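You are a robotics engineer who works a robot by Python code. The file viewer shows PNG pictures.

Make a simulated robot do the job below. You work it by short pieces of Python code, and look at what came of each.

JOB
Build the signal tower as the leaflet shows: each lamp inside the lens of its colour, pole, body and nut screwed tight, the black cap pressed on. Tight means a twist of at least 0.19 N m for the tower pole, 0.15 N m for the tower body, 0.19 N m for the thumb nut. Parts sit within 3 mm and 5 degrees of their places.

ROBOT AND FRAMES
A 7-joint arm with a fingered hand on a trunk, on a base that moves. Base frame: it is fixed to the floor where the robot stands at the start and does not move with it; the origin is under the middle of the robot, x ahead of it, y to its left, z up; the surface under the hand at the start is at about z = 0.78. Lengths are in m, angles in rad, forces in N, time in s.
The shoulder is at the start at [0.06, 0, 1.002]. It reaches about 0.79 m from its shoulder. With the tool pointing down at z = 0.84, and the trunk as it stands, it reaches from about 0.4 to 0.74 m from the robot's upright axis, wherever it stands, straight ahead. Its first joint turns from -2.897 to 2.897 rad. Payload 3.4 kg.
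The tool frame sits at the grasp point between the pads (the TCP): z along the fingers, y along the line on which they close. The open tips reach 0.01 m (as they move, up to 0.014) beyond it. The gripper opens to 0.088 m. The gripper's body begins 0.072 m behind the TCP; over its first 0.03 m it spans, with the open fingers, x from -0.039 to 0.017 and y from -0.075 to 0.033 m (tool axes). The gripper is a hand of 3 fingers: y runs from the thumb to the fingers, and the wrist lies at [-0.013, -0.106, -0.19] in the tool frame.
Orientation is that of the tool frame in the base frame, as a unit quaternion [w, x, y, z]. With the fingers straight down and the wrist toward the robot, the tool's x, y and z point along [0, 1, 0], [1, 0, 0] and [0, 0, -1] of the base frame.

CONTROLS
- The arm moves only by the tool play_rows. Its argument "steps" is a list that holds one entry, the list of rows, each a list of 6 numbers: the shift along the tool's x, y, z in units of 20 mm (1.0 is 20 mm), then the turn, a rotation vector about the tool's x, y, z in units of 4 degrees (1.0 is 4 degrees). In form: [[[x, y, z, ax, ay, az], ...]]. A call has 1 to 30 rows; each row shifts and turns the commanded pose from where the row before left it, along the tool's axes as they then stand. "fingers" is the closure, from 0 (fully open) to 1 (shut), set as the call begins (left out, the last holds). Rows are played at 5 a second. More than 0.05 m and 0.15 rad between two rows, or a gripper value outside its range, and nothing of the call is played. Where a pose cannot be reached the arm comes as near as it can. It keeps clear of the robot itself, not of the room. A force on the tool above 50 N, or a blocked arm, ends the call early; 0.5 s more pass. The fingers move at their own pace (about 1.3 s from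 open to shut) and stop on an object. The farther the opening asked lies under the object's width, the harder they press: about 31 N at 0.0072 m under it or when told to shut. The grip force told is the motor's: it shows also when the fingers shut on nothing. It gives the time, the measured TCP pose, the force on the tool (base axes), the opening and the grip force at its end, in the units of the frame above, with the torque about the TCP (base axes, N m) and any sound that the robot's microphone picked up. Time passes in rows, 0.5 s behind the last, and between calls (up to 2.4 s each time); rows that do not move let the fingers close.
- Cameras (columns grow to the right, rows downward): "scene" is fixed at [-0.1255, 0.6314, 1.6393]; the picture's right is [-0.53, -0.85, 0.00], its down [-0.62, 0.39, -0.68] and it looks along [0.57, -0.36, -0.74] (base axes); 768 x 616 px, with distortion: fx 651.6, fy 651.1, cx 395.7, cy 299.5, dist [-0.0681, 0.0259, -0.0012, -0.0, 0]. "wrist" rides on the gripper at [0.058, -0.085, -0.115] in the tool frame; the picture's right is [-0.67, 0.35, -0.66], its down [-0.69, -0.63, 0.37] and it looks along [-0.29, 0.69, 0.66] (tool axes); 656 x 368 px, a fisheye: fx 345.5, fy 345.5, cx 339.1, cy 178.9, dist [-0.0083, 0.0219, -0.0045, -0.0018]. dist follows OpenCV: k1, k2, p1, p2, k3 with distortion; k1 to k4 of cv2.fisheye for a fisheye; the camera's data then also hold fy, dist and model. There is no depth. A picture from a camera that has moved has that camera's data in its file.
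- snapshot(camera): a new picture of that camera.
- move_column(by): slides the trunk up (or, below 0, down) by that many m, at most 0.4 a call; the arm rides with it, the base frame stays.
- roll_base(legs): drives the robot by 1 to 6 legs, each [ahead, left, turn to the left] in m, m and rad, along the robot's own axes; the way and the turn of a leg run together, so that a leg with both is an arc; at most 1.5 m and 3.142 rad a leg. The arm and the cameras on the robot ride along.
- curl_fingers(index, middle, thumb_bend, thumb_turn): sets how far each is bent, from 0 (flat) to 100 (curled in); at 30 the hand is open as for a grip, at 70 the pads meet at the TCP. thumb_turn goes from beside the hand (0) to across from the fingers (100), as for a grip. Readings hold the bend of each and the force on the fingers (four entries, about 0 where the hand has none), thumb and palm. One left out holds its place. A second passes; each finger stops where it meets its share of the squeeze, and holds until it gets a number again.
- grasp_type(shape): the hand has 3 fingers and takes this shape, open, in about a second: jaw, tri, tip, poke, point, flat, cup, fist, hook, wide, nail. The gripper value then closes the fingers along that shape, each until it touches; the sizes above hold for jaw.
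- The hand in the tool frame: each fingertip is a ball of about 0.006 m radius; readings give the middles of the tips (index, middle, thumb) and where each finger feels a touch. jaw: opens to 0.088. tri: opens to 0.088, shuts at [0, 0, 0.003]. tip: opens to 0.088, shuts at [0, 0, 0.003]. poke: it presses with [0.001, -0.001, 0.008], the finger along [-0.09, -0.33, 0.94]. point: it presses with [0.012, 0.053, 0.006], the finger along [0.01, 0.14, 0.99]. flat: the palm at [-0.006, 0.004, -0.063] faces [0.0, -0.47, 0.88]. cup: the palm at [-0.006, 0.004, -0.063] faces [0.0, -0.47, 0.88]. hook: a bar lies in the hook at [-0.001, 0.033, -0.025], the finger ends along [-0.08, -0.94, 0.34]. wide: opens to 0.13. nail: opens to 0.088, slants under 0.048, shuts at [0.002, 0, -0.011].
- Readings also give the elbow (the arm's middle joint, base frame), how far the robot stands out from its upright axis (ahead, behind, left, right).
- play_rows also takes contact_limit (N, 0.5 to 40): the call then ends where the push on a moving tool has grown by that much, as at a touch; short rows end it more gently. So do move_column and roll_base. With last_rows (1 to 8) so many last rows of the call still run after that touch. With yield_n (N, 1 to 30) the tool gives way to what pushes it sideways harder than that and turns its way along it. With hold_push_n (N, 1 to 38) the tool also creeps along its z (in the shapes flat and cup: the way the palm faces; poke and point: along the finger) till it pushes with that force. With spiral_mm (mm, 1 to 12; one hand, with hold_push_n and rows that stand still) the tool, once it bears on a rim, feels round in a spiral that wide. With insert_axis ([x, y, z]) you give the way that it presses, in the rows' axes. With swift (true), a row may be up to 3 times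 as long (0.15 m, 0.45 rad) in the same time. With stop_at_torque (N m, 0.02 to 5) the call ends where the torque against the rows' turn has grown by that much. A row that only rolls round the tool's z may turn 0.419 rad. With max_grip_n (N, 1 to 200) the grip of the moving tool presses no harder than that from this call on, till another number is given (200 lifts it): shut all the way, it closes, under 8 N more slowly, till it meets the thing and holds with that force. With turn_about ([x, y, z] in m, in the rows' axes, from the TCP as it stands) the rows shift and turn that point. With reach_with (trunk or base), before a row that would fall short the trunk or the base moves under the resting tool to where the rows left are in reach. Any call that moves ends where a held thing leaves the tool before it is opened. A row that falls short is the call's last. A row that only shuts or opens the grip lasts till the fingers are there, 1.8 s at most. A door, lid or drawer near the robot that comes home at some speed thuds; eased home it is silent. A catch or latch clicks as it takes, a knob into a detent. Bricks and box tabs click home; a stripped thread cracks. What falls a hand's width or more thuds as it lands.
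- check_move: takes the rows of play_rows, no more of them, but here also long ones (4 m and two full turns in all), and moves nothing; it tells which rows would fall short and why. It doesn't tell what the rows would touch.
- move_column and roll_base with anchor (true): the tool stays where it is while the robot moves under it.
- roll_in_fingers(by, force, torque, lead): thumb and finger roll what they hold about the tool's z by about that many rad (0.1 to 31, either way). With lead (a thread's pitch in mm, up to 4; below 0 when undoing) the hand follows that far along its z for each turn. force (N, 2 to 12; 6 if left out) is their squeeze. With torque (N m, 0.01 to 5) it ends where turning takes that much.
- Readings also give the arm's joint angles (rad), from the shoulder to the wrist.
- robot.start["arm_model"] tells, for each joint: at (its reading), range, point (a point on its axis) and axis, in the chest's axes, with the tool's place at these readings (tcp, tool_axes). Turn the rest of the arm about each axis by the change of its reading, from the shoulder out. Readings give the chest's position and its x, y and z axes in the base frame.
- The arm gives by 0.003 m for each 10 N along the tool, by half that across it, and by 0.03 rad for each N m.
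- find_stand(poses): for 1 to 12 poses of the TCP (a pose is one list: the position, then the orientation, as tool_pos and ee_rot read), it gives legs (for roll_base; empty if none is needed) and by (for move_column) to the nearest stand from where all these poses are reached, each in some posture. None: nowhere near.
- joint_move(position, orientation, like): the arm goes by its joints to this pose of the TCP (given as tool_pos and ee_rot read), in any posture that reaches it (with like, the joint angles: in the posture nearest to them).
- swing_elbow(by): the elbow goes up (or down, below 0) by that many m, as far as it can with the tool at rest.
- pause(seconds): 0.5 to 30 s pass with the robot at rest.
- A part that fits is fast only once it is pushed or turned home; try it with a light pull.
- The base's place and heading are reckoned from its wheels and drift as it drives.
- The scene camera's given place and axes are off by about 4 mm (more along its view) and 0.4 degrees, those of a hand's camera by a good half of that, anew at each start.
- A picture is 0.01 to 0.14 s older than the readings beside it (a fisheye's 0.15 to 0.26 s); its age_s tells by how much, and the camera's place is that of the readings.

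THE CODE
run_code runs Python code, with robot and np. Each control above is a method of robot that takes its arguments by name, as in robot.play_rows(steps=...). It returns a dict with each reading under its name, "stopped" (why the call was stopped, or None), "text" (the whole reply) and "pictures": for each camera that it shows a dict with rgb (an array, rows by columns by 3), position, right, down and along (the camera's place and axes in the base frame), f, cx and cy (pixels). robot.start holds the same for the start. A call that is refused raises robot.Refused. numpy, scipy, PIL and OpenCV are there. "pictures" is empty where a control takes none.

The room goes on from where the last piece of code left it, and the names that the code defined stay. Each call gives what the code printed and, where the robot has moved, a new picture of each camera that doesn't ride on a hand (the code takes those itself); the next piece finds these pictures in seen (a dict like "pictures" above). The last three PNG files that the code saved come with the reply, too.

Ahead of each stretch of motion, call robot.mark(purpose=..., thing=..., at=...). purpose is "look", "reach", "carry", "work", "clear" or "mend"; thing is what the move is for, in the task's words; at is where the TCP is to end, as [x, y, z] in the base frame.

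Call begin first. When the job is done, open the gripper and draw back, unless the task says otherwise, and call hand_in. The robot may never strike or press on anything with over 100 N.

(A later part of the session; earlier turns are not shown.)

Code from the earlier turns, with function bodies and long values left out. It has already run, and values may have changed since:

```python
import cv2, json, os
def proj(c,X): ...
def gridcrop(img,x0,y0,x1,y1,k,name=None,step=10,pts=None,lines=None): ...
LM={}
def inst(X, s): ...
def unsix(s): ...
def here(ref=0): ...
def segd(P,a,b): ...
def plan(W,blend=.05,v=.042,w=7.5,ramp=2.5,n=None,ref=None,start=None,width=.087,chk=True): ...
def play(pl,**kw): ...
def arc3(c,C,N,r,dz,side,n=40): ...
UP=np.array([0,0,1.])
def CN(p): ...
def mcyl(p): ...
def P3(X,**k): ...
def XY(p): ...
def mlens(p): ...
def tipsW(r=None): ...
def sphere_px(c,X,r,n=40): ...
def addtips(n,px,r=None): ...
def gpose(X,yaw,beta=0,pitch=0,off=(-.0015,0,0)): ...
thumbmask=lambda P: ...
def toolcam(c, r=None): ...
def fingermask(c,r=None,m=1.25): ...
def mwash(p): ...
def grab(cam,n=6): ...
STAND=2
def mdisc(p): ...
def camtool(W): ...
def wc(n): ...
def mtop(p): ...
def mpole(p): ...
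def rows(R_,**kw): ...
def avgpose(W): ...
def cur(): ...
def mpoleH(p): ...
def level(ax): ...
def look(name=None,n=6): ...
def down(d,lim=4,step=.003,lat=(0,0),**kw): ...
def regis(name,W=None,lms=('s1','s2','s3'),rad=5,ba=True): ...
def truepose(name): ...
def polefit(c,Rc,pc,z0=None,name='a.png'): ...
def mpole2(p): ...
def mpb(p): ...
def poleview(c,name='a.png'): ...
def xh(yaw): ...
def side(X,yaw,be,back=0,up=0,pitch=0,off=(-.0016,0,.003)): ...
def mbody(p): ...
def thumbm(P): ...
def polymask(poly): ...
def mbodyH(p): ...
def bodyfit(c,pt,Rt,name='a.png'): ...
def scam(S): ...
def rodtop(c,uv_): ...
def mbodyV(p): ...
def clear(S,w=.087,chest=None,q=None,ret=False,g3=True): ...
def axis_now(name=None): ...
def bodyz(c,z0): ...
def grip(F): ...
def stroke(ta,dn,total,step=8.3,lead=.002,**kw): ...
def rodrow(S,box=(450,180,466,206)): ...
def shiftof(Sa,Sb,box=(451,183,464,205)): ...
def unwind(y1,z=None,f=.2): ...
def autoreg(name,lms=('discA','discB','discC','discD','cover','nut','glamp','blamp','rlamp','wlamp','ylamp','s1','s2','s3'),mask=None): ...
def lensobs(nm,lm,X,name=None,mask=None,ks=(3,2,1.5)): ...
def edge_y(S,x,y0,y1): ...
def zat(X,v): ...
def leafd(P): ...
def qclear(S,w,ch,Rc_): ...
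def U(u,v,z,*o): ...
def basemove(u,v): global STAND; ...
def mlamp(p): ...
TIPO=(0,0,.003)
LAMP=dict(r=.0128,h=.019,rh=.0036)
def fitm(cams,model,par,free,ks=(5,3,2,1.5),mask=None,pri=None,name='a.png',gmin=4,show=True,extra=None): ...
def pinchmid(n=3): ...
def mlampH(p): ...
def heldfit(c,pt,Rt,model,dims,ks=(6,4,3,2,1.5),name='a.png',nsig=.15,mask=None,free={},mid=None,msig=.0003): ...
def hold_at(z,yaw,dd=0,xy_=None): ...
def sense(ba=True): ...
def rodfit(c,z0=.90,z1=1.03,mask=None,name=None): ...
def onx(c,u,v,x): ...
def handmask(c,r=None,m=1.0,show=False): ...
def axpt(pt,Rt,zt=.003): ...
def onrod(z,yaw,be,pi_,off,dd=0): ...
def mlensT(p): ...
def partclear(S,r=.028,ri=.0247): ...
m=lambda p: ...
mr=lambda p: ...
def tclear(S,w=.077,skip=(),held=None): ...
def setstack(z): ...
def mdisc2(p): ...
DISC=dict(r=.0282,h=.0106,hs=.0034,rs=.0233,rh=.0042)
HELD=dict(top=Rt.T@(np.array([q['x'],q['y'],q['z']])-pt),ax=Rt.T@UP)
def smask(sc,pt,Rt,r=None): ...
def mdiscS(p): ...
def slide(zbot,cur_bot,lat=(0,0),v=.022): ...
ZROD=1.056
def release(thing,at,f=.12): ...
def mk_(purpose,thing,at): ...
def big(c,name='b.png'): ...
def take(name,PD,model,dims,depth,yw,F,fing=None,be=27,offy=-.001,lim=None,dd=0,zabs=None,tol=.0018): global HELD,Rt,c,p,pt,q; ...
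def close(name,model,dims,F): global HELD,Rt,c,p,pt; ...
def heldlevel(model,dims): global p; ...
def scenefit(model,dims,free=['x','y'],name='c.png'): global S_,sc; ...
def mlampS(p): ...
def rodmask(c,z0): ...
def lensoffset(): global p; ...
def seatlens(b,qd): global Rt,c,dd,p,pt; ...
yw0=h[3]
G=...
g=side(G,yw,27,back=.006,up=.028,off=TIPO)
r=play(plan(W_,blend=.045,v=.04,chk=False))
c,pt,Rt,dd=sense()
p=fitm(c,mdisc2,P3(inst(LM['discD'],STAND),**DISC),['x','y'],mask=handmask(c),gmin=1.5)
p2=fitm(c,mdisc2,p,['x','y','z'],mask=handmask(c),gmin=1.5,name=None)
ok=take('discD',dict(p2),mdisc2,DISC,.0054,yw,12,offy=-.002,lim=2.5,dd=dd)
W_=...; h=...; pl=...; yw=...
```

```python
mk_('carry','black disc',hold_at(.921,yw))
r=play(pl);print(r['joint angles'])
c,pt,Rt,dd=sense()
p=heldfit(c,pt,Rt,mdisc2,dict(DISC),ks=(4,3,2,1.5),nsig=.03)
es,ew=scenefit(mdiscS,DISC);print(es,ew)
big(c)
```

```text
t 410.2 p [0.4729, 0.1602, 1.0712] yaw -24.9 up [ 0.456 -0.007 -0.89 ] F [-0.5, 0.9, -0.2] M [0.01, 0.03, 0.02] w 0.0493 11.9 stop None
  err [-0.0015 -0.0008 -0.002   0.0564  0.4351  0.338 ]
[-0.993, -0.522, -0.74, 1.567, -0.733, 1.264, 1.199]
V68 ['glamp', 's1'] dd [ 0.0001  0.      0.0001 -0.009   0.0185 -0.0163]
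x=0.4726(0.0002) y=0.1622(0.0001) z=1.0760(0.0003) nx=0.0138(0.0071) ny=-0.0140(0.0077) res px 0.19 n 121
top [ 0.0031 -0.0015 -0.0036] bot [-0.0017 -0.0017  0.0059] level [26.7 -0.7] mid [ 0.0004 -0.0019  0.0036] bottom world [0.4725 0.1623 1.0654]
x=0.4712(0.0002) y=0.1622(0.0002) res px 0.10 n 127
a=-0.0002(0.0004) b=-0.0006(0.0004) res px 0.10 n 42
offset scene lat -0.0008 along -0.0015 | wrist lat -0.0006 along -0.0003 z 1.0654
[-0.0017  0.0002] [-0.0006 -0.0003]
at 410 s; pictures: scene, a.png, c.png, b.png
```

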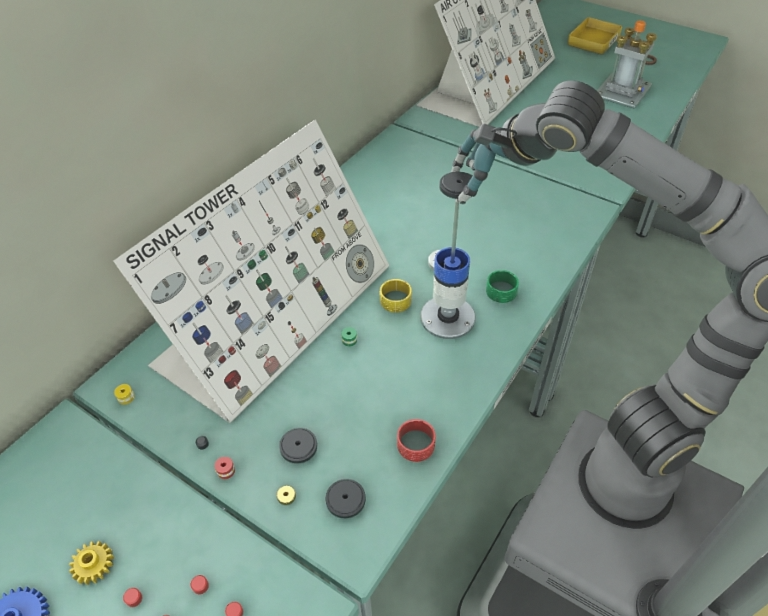

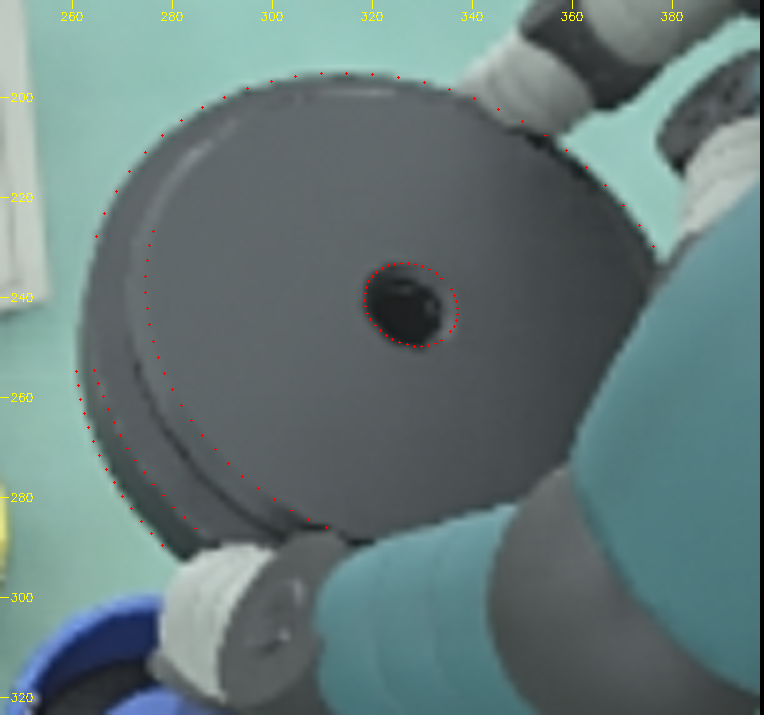

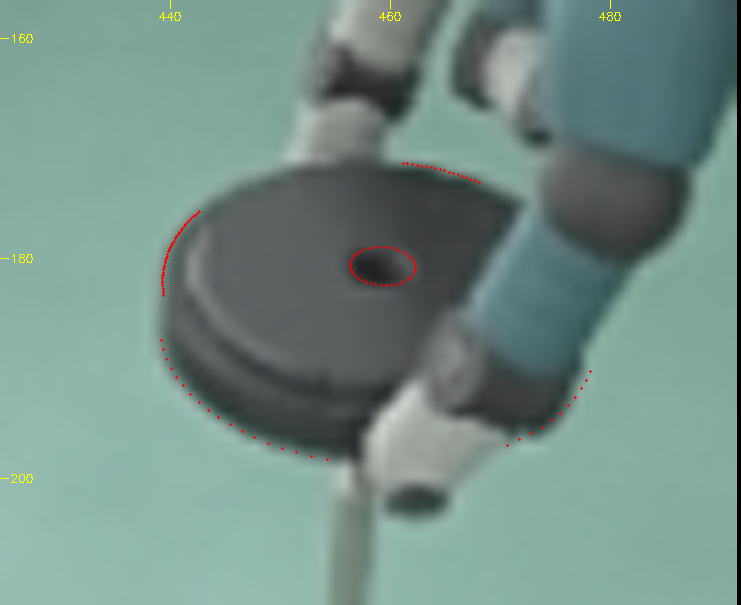

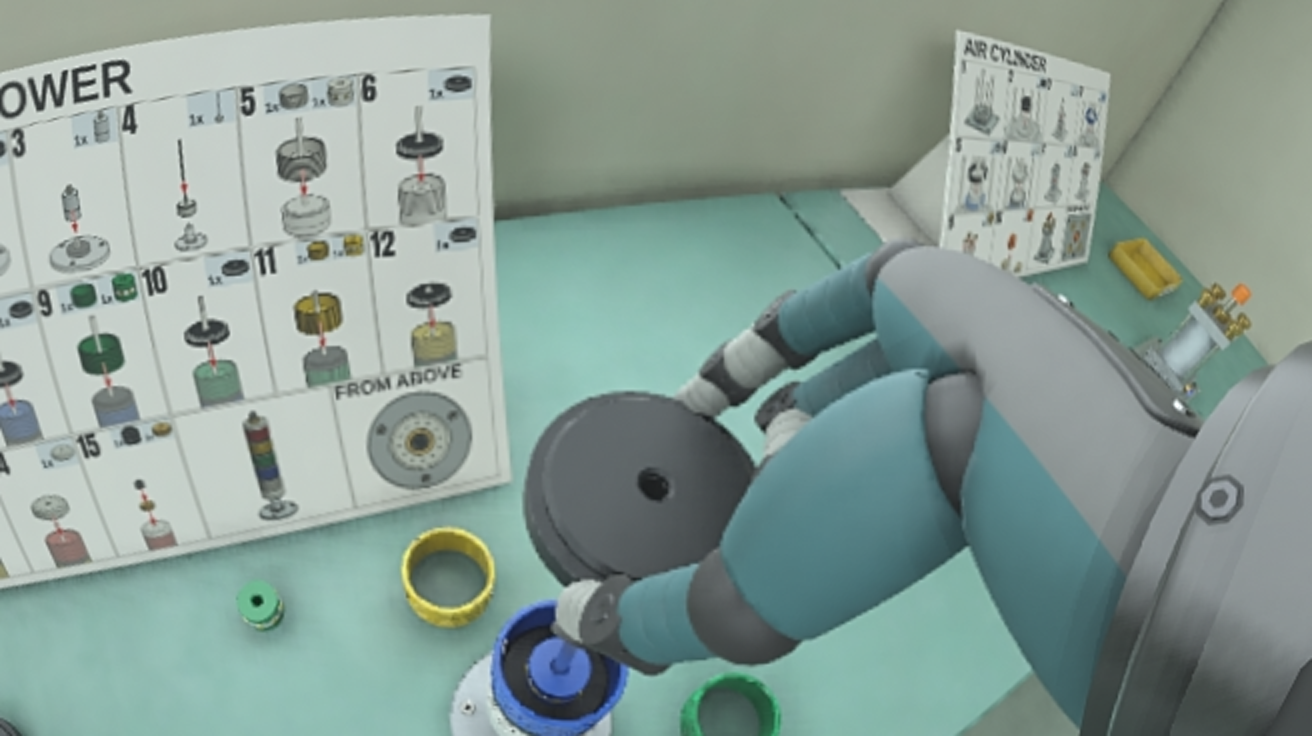

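```python
def thread(lat,zseat,model,dims,nsig=.03,gap=.008,lim=3.5):
    global c,pt,Rt,dd,p
    zb=(pt+Rt@HELD['bot'])[2];z0=here(0)[2]
    r=down(zb-ZROD+.014,lim=3,lat=lat);s=z0-here(0)[2];print('sank',s)
    if not r['stopped'] and np.linalg.norm(r['contact_force'])<3.5:
        F=np.array(r['contact_force'][:2]);lt=F*.0003*(np.linalg.norm(F)>1.5)
        if zb-s>zseat+gap+.012:r=slide(zseat+gap,zb-s,lat=tuple(lt))
        if not r['stopped'] and np.linalg.norm(r['contact_force'])<5:
            r=down(zb-(z0-here(0)[2])-zseat+.005,lim=lim)
    print('bottom by travel %.4f seat %.4f'%(zb-(z0-here(0)[2]),zseat),r['joint angles'])
    c,pt,Rt,dd=sense();hm=handmask(c);rm=rodmask(c,min(ZROD,(pt+Rt@HELD['top'])[2]+.006))
    p=heldfit(c,pt,Rt,model,dict(dims),ks=(4,3,2,1.5),nsig=nsig,mask=lambda P:hm(P)|rm(P));big(c)
    S_=grab('scene',6);u_=proj(scam(S_),np.r_[inst(LM['stud'],STAND)[:2],zseat])[0].astype(int);gridcrop(S_['rgb'],u_[0]-38,u_[1]-45,u_[0]+38,u_[1]+45,9,'c.png',step=20)
thread((.001,0),.921,mdisc2,DISC)
```

```text
t 412.4 p [0.4755, 0.1607, 1.0485] yaw -24.9 up [ 0.456 -0.007 -0.89 ] F [-1.7, 1.4, 1.1] M [-0.07, -0.02, 0.01] w 0.0494 11.9 stop None
  err [ 0.0008  0.0001  0.0005 -0.0324 -0.0135  0.0486]
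sank 0.02295444817682113
t 414.5 p [0.4742, 0.1612, 0.935] yaw -24.9 up [ 0.45  -0.006 -0.893] F [0.0, 0.1, -1.0] M [0.01, 0.05, -0.05] w 0.0494 12.5 stop None
  err [-0.0008  0.0001 -0.      0.0907 -0.4159 -0.0304]
t 416.1 p [0.4746, 0.161, 0.9286] yaw -24.9 up [ 0.45  -0.006 -0.893] F [-1.1, 0.2, 1.9] M [0.0, 0.0, -0.02] w 0.0494 11.9 stop stopped in row 6: the force on the tool changed by as much as was asked; the commanded pose now lies on the row's line, as far along as the tool got
  err [ 0.0004 -0.0002  0.0066  0.      0.      0.    ]
bottom by travel 0.9226 seat 0.9210 [-0.831, -0.625, -0.759, 2.11, -0.89, 0.878, 1.414]
V69 ['glamp', 's1'] dd [ 0.0001  0.0002  0.0001  0.002   0.0281 -0.0058]
x=0.4743(0.0002) y=0.1621(0.0001) z=0.9328(0.0004) nx=0.0024(0.0077) ny=-0.0052(0.0075) res px 0.17 n 106
top [ 0.0027 -0.0012 -0.0032] bot [-0.0021 -0.0012  0.0063] level [26.5  0.1] mid [ 0.0002 -0.0013  0.0028] bottom world [0.4743 0.1622 0.9222]
at 416 s; pictures: scene, a.png, b.png, c.png
```

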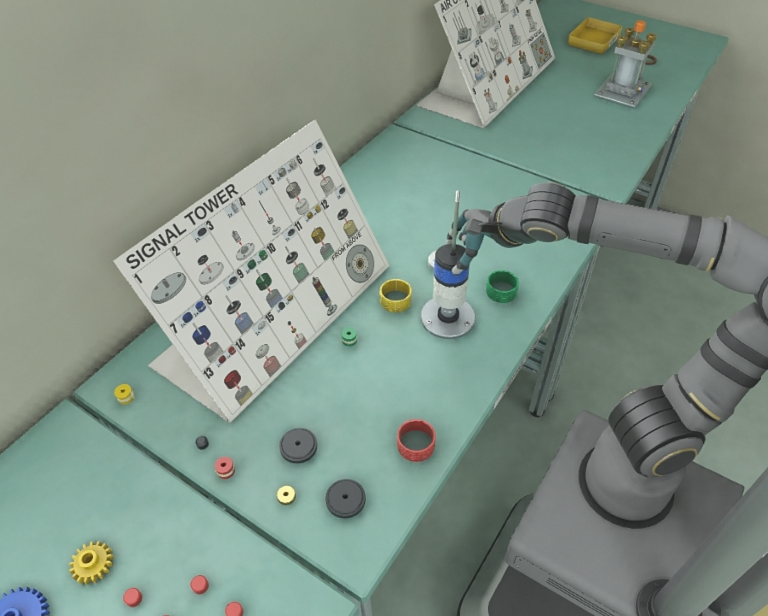

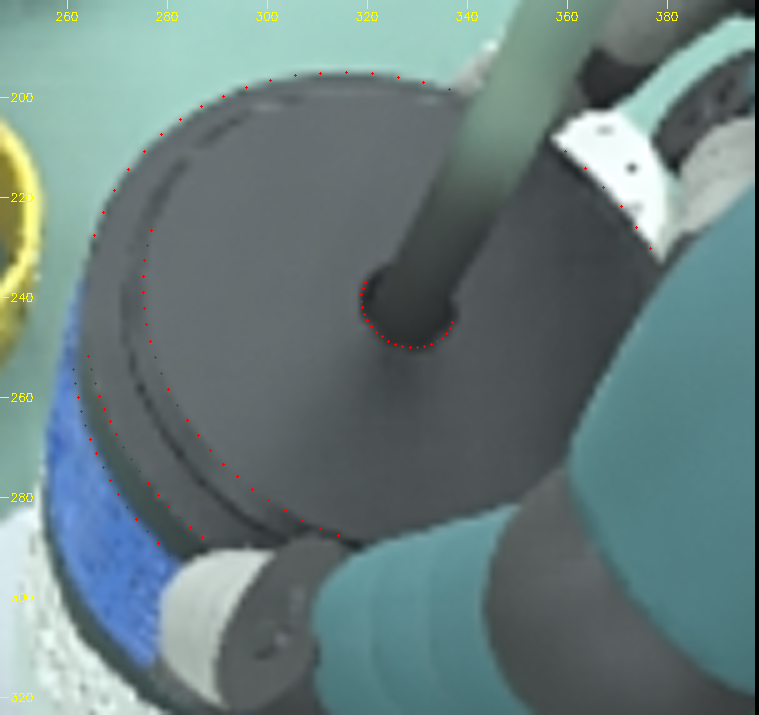

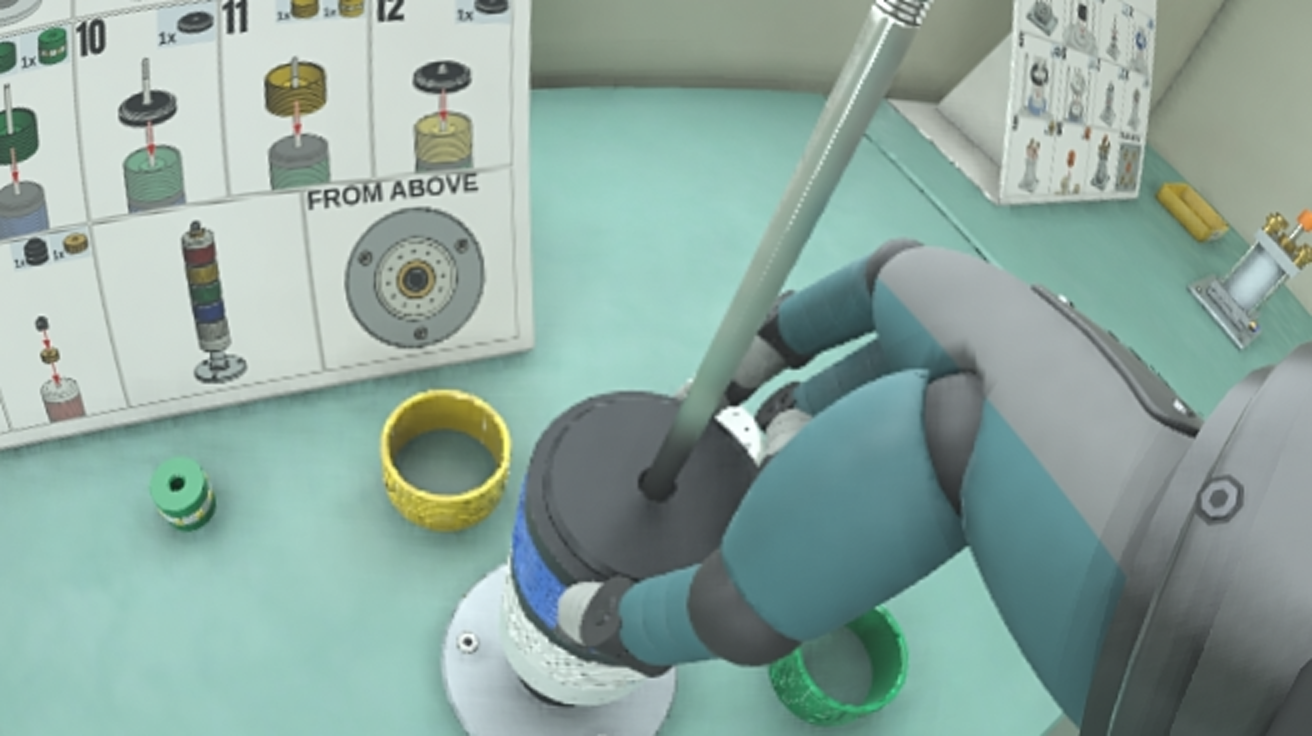

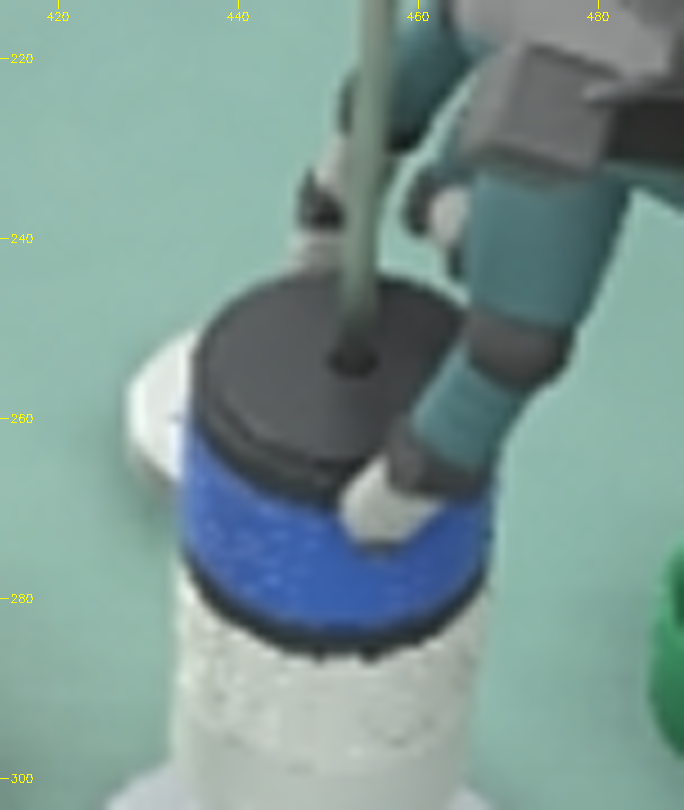

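```python
ZTOP=[.8606,.8964,.9324];setstack(.9324);h=here(0);yw0=h[3]
for yw in(-35,-45,-55):
    G=inst(LM['glamp'],STAND)-[0,0,.0065]
    g=side(G,yw,27,back=.006,up=.028,off=TIPO)
    W_=[h+np.r_[-.06*xh(yw0)+[-.01,0,.022],-4,0,0],np.r_[.37,.14,.94,yw+4,27,0],np.r_[.39,.29,.89,g[3:]],g]
    print(yw);pl=plan(W_+[side(G,yw,27,off=TIPO)],blend=.05,v=.04,width=.077);tclear(pl[0],skip=['glamp']);clear(pl[0][2:],.077)
```

```text
-35
clear {'leaf': (0.021, 13, 6), 'tower': (0.023, 0, 4), 'stack': (0.01, 0, 6)} ikerr 0.0000 j6 0.62 q [-0.27  0.22 -0.    1.94 -0.99  0.62  2.2 ]
14 rows; every row is in reach
fingertips at the last pose, as now bent (base frame): [[0.544, 0.316, 0.792], [0.501, 0.31, 0.835], [0.493, 0.353, 0.792]]
parts {'ylens': (0.028, 13, 5)}
clear {'leaf': (0.021, 11, 6), 'tower': (0.044, 3, 6), 'stack': (0.019, 3, 6)} ikerr 0.0000 j6 0.62 q [-0.28  0.22 -0.02  1.94 -0.99  0.62  2.2 ]
-45
clear {'leaf': (0.028, 13, 6), 'tower': (0.023, 0, 4), 'stack': (0.01, 0, 6)} ikerr 0.0000 j6 0.79 q [-0.32  0.27 -0.01  1.86 -0.97  0.79  2.34]
14 rows; every row is in reach
fingertips at the last pose, as now bent (base frame): [[0.541, 0.312, 0.792], [0.497, 0.313, 0.835], [0.497, 0.357, 0.792]]
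parts {'ylens': (0.026, 13, 5)}
clear {'leaf': (0.028, 11, 6), 'tower': (0.049, 3, 6), 'stack': (0.024, 3, 6)} ikerr 0.0000 j6 0.79 q [-0.33  0.27 -0.01  1.86 -0.97  0.79  2.34]
-55
clear {'leaf': (0.035, 14, 6), 'tower': (0.023, 0, 4), 'stack': (0.01, 0, 6)} ikerr 0.0000 j6 0.85 q [-0.36  0.34 -0.01  1.77 -0.93  0.96  2.45]
15 rows; every row is in reach
fingertips at the last pose, as now bent (base frame): [[0.537, 0.309, 0.792], [0.494, 0.318, 0.835], [0.502, 0.361, 0.793]]
parts {'ylens': (0.027, 14, 5)}
clear {'leaf': (0.035, 12, 6), 'tower': (0.055, 4, 6), 'stack': (0.03, 4, 6)} ikerr 0.0000 j6 0.96 q [-0.37  0.34 -0.01  1.77 -0.93  0.96  2.45]
at 416 s; pictures: scene
```

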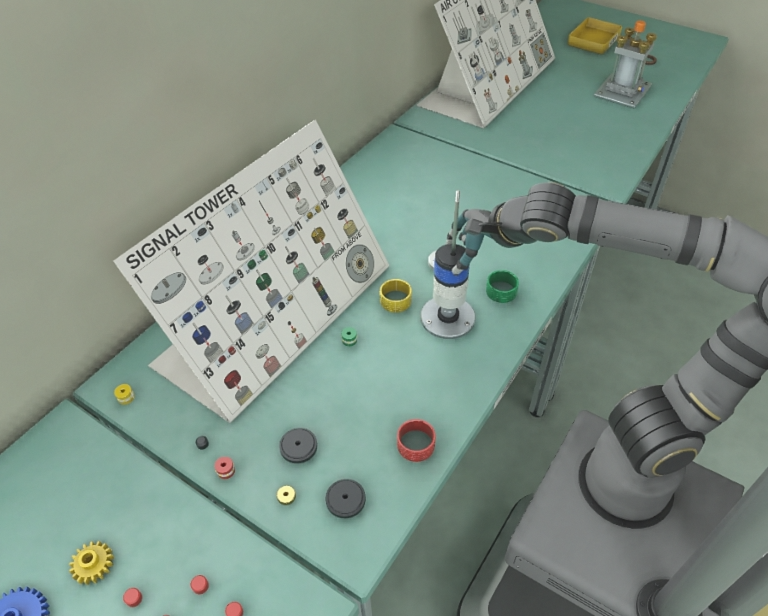

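```python
yw=-52
g=side(G,yw,27,back=.006,up=.028,off=TIPO)
W_=[h+np.r_[-.06*xh(yw0)+[-.01,0,.022],-4,0,0],np.r_[.37,.14,.94,yw+4,27,0],np.r_[.39,.29,.89,g[3:]],g]
release('black disc',W_[0])
mk_('reach','green lamp',side(G,yw,27,off=TIPO))
r=play(plan(W_,blend=.05,v=.04,chk=False));print(r['joint angles'])
c,pt,Rt,dd=sense()
p=fitm(c,mlampH,P3(inst(LM['glamp'],STAND),**LAMP),['x','y'],mask=handmask(c),gmin=2);print(inst(LM['glamp'],STAND))
big(c)
S_=grab('scene',6);gridcrop(S_['rgb'],415,230,490,335,9,'c.png',step=20);
```

```text
t 417.5 p [0.4741, 0.1608, 0.9286] yaw -24.9 up [ 0.45  -0.006 -0.893] F [0.2, -0.7, 0.1] M [0.0, 0.01, 0.02] w 0.0789 0.0 stop None
t 421.4 p [0.5156, 0.3291, 0.8229] yaw -52.2 up [ 0.456  0.    -0.89 ] F [0.2, -0.3, 0.2] M [-0.01, -0.01, 0.04] w 0.0789 0.1 stop None
  err [ 0.0005  0.0005 -0.0003 -0.1988  0.1324 -0.0011]
[-0.656, 0.267, -0.351, 1.791, -0.808, 0.901, 2.293]
V70 ['cover'] dd [ 0.0001  0.      0.      0.0074  0.0031 -0.002 ]
x=0.5213(0.0001) y=0.3329(0.0001) res px 0.27 n 200
[0.521  0.3331 0.799 ]
at 421 s; pictures: scene, a.png, b.png, c.png
```

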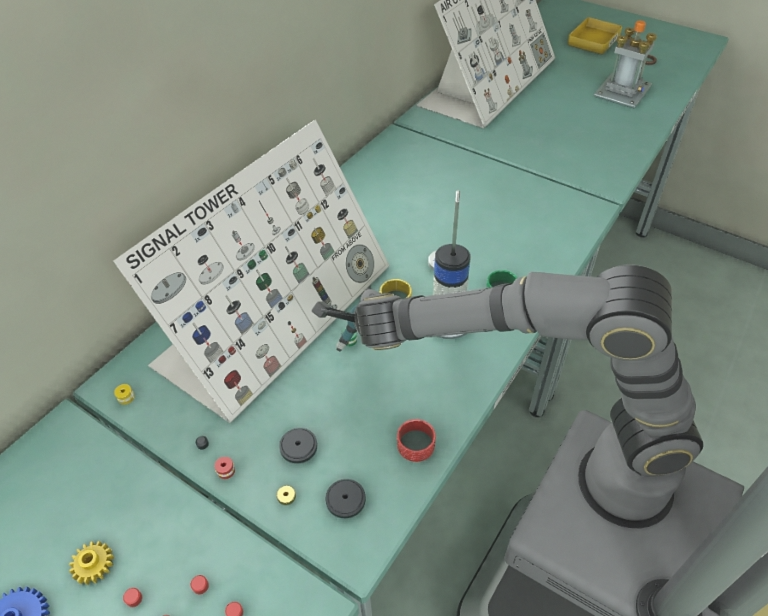

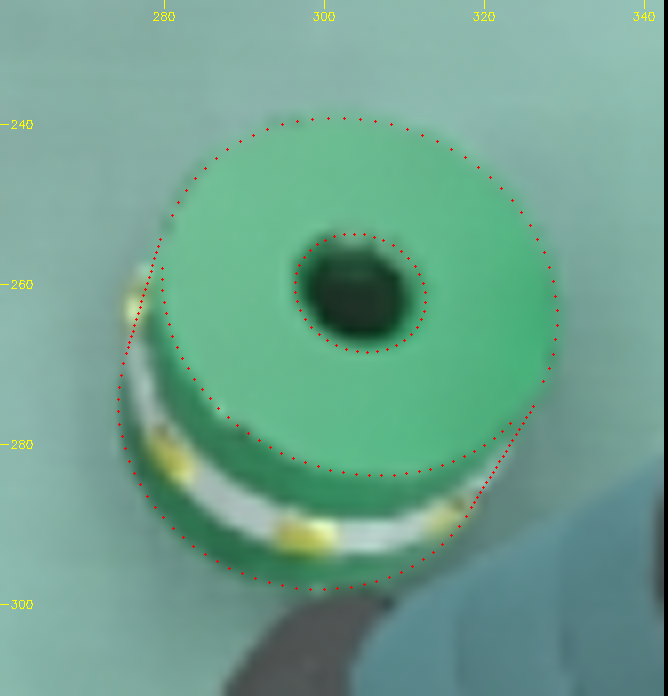

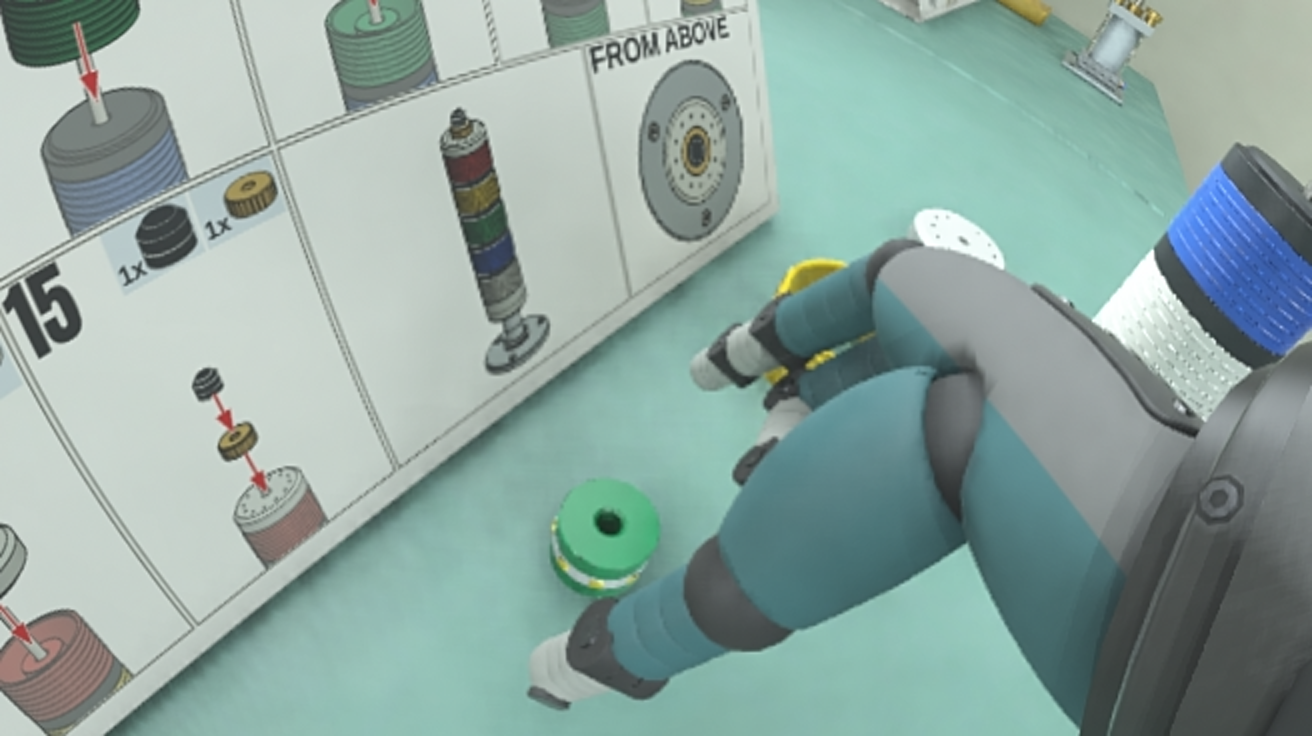

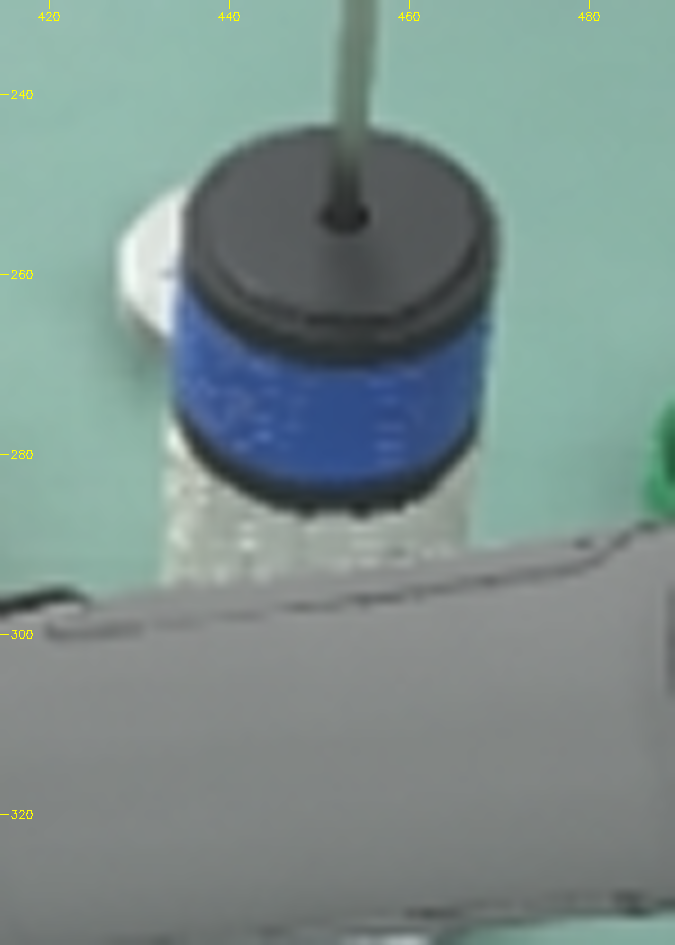

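```python
ok=take('glamp',dict(p),mlampH,LAMP,.0065,yw,8,fing=.47,dd=dd)
if ok:
    heldlevel(mlampH,LAMP)
    yw=-22
    a=hold_at(1.066,yw);h=here(0)
    W_=[h+[-.008,-.003,.06,0,0,0],np.r_[a[:2]+(h[:2]-a[:2])*.6+[-.01,0],a[2]+.012,a[3:]+[-12,0,0]],a+[0,0,.02,0,0,0],a]
    pl=plan(W_,blend=[.04,.05,.02],v=.036,ramp=3,width=.03);partclear(pl[0],.013,.004);tclear(pl[0],.03,held=.013)
```

```text
t 423.0 p [0.5211, 0.3316, 0.797] yaw -52.1 up [ 0.456  0.002 -0.89 ] F [-0.2, -1.2, -0.5] M [-0.01, 0.01, -0.01] w 0.0462 0.0 stop None
  err [ 0.0002  0.0003  0.0018 -0.0901  0.1097 -0.1387]
V71 ['cover'] dd [-0.0001 -0.0003  0.0003 -0.0181 -0.0221 -0.0472]
x=0.5215(0.0001) y=0.3331(0.0001) res px 0.35 n 182
in tool [-0.0012 -0.0012  0.0038] lat -0.0010 dz -0.0014
t 424.8 p [0.5215, 0.3318, 0.7953] yaw -52.1 up [ 0.456  0.002 -0.89 ] F [0.3, 0.2, -0.3] M [0.01, 0.02, 0.0] w 0.0213 8.2 stop None
   [[0.0008, 0.0149, 0.003], [-0.0065, -0.0027, -0.0449], [-0.0001, -0.0174, 0.0017]] [7.6, 0.1, 0.0, 0.0, 7.7, 0.0]
[[0.0004, 0.0109, 0.0032], None, [0.0009, -0.0137, 0.0023]]
V72 ['cover'] dd [ 0.0001 -0.0001  0.0002  0.0136 -0.0032 -0.03  ]
x=0.5213(0.0002) y=0.3337(0.0002) z=0.7998(0.0004) nx=-0.0152(0.0169) ny=0.0055(0.0097) res px 0.24 n 145
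top [ 0.0027 -0.0016 -0.0033] bot [-0.0058 -0.0014  0.0137] level [26.7  0.7] mid [ 0.0006 -0.0014  0.0028] bottom world [0.5216 0.3336 0.7808]
x=0.5214(0.0002) y=0.3337(0.0002) z=0.7998(0.0004) res px 0.26 n 143
{'top': array([ 0.0027, -0.0016, -0.0033]), 'ax': array([ 0.4564,  0.0018, -0.8898]), 'h': 0.019, 'bot': array([-0.006 , -0.0016,  0.0137])}
clear {'leaf': (0.042, 0, 6), 'tower': (0.021, 14, 9), 'stack': (0.065, 3, 4)} ikerr 0.0000 j6 0.89 q [ 0.13 -0.28 -0.12  1.53 -0.05  1.11  0.73]
15 rows; every row is in reach
fingertips at the last pose, as now bent (base frame): [[0.489, 0.157, 1.079], [0.461, 0.137, 1.117], [0.457, 0.168, 1.079]]
part-rod clearance 0.0100 at row 13
parts {'ylens': (0.041, 0, 5)}
at 425 s; pictures: scene, a.png, b.png
```

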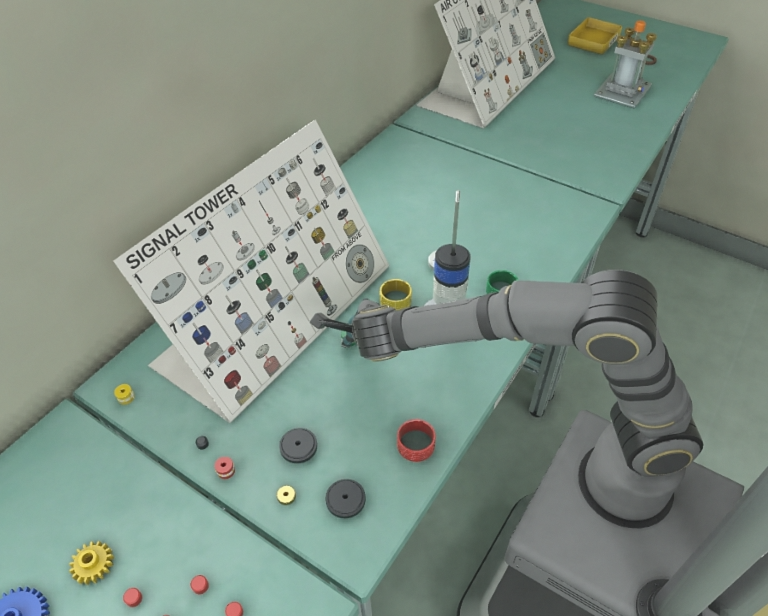

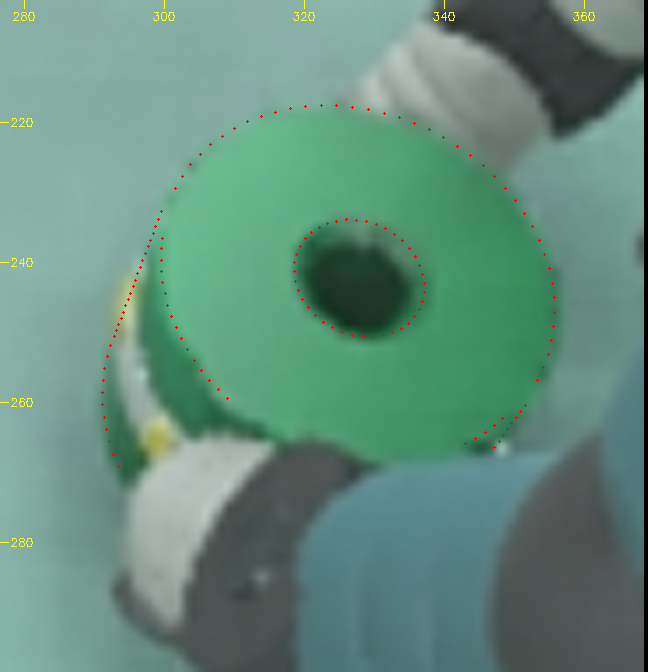

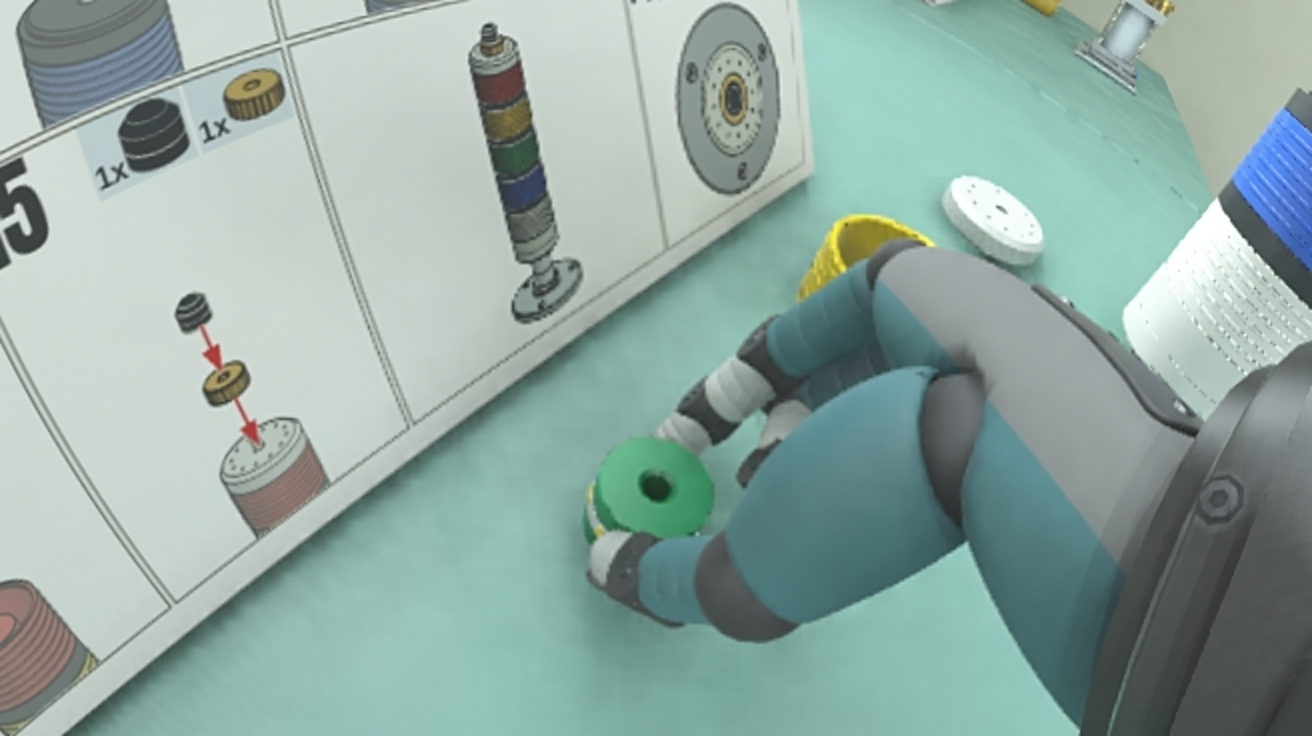

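```python
mk_('carry','green lamp',hold_at(ZTOP[-1],yw))
r=play(pl);print(r['joint angles'])
c,pt,Rt,dd=sense()
p=heldfit(c,pt,Rt,mlampH,dict(LAMP),nsig=.02)
def heldmask(c,r,h):
    top=pt+Rt@HELD['top'];N=Rt@HELD['ax'];P=[]
    for z in (0,-h):
        a=np.linspace(0,6.283,24);P+=list(top+N*z+(r+.001)*np.c_[np.cos(a),np.sin(a),0*a])
    hull=cv2.convexHull(proj(c,np.array(P)).astype(np.float32))[:,0];return polymask([tuple(x) for x in hull])
def wristaxis(kind,z,r,h,name='c.png'):
    X=inst(LM['stud'],STAND);hm=handmask(c);em=heldmask(c,r,h)
    def m(p):
        C=CN(p)[0];L=[('line',C+[0,0,.012],np.r_[C[:2],1.03],.003,s) for s in(1,-1)] if z<1 else []
        if kind=='disc':return L+[(C,UP,.028,-.0032,'all')]
        return L+[(C,UP,.0276,0,(90,270)),(C,UP,.0247,0,'all')]
    q=fitm(c,m,P3([X[0],X[1],z]),['x','y'],ks=(3,2,1.5),mask=lambda P:hm(P)|em(P),gmin=2,name=name,pri=dict(x=.002,y=.002))
    e=(pt+Rt@HELD['bot'])[:2]-[q['x'],q['y']];print('held - tower (wrist)',e.round(4));return e
es,ew=scenefit(mlampS,LAMP,name='b.png');print(es,ew)
e=wristaxis('disc',ZTOP[-1],.013,.019)
```

```text
t 428.3 p [0.4746, 0.1596, 1.0799] yaw -21.6 up [ 0.459 -0.001 -0.889] F [-0.3, -0.3, 0.1] M [0.01, -0.03, -0.01] w 0.0211 8.0 stop None
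  err [ 0.0004 -0.0016 -0.001   0.3741  0.1458  0.1558]
[-0.588, -0.37, -0.592, 1.525, -0.387, 1.159, 0.937]
V73 ['s1'] dd [ 0.0001  0.0001  0.      0.0021  0.0137 -0.0032]
x=0.4736(0.0002) y=0.1611(0.0001) z=1.0847(0.0004) nx=0.0016(0.0130) ny=-0.0096(0.0100) res px 0.30 n 147
top [ 0.0026 -0.0014 -0.0036] bot [-0.006  -0.0015  0.0134] level [26.7 -0.3] mid [ 0.0004 -0.0013  0.0028] bottom world [0.4735 0.1613 1.0657]
x=0.4715(0.0004) y=0.1612(0.0003) res px 0.12 n 56
a=-0.0004(0.0004) b=-0.0005(0.0004) res px 0.07 n 42
offset scene lat -0.0014 along -0.0005 | wrist lat -0.0008 along 0.0012 z 1.0657
[-0.0013 -0.0008] [ 0.0004 -0.0014]
x=0.4730(0.0002) y=0.1622(0.0001) res px 0.15 n 74
held - tower (wrist) [ 0.0005 -0.001 ]
at 428 s; pictures: scene, a.png, b.png, c.png
```

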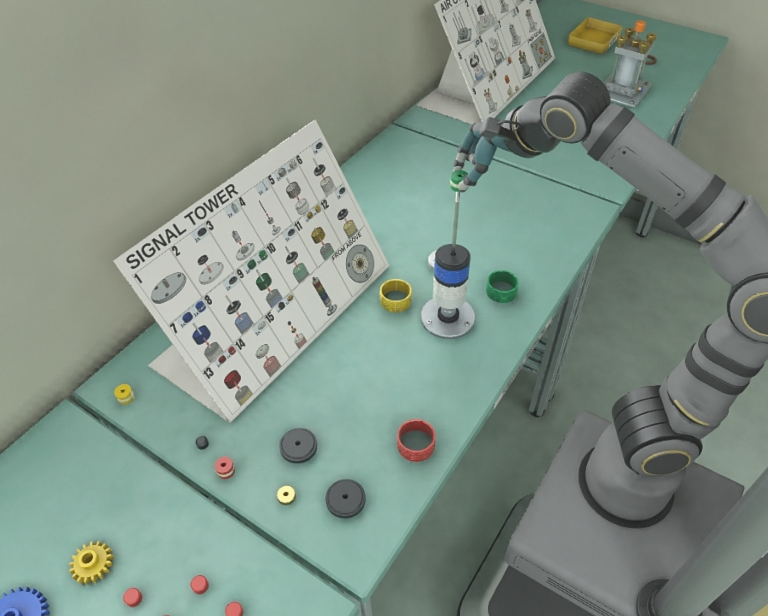

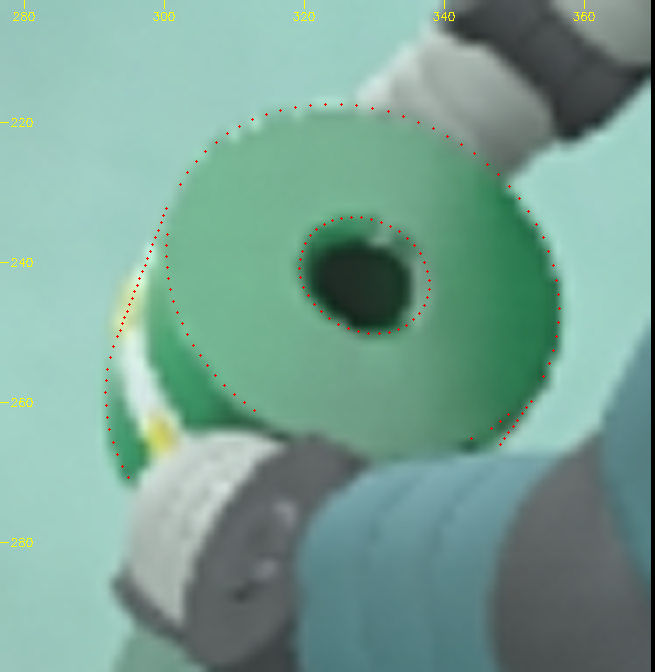

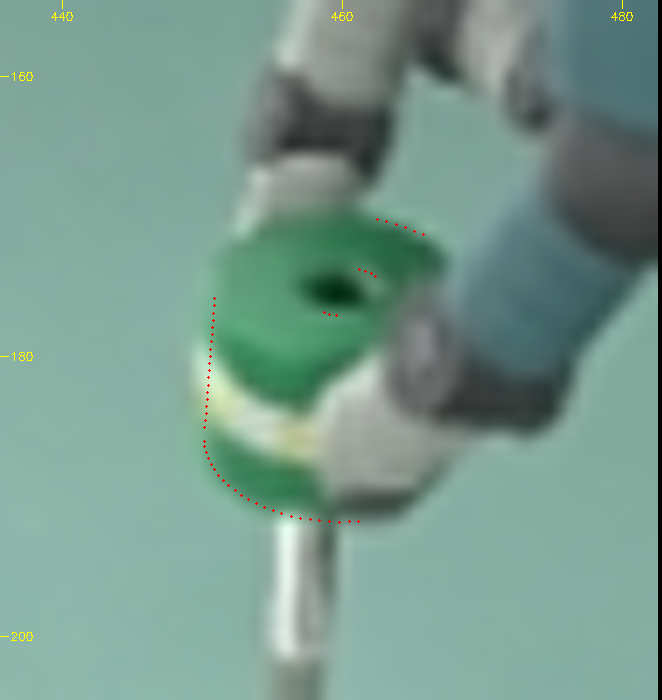

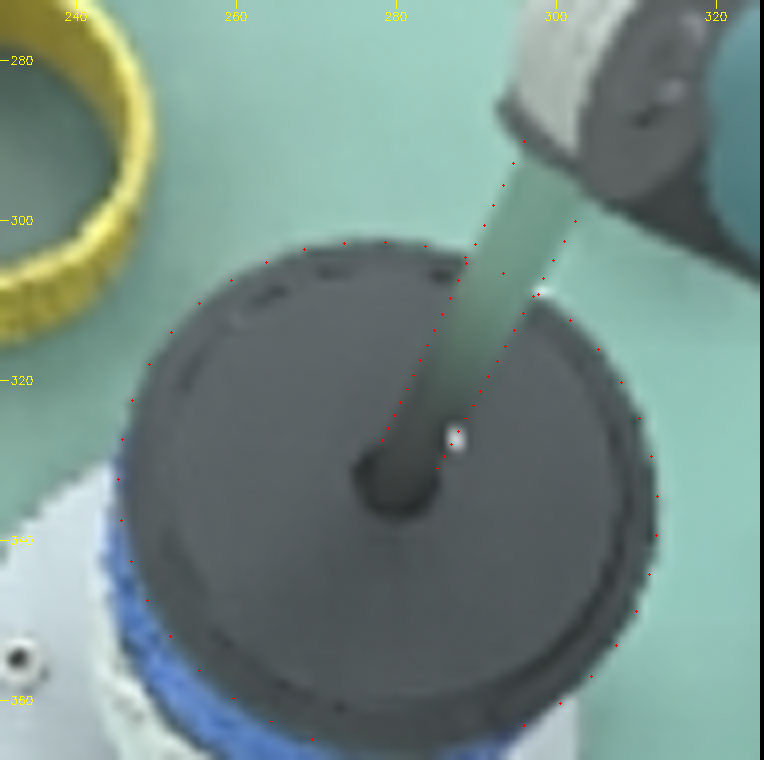

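```python
thread((-.0001,.001),ZTOP[-1],mlampH,LAMP)
```

```text
t 430.8 p [0.4742, 0.1622, 1.0575] yaw -21.8 up [ 0.455  0.001 -0.89 ] F [-0.1, -1.5, -0.1] M [-0.02, -0.01, -0.02] w 0.0197 8.1 stop None
  err [-0.0004  0.0011  0.0009 -0.1582 -0.1627 -0.0567]
sank 0.0228801224225621
t 432.9 p [0.4738, 0.1607, 0.9537] yaw -21.8 up [ 0.455  0.001 -0.89 ] F [-0.2, -0.4, 0.4] M [0.01, -0.01, -0.04] w 0.02 8.0 stop None
  err [-0.0004 -0.001  -0.0013  0.      0.      0.    ]
t 434.6 p [0.4747, 0.1604, 0.9477] yaw -21.8 up [ 0.455  0.001 -0.89 ] F [-0.4, 0.8, 2.1] M [-0.01, 0.01, -0.02] w 0.0187 7.9 stop stopped in row 5: the force on the tool changed by as much as was asked; the commanded pose now lies on the row's line, as far along as the tool got
  err [ 0.0009 -0.0003  0.0057  0.      0.      0.    ]
bottom by travel 0.9331 seat 0.9324 [-0.482, -0.49, -0.564, 2.054, -0.517, 0.766, 1.084]
V74 ['s1'] dd [-0.0001 -0.0003 -0.     -0.0096 -0.0336 -0.0069]
x=0.4741(0.0002) y=0.1624(0.0001) z=0.9516(0.0004) nx=-0.0132(0.0159) ny=0.0159(0.0107) res px 0.32 n 118
top [ 0.0031 -0.0014 -0.0028] bot [-0.0057 -0.0011  0.014 ] level [27.8  1. ] mid [ 0.0004 -0.0011  0.003 ] bottom world [0.4743 0.1621 0.9326]
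at 435 s; pictures: scene, a.png, b.png, c.png
```

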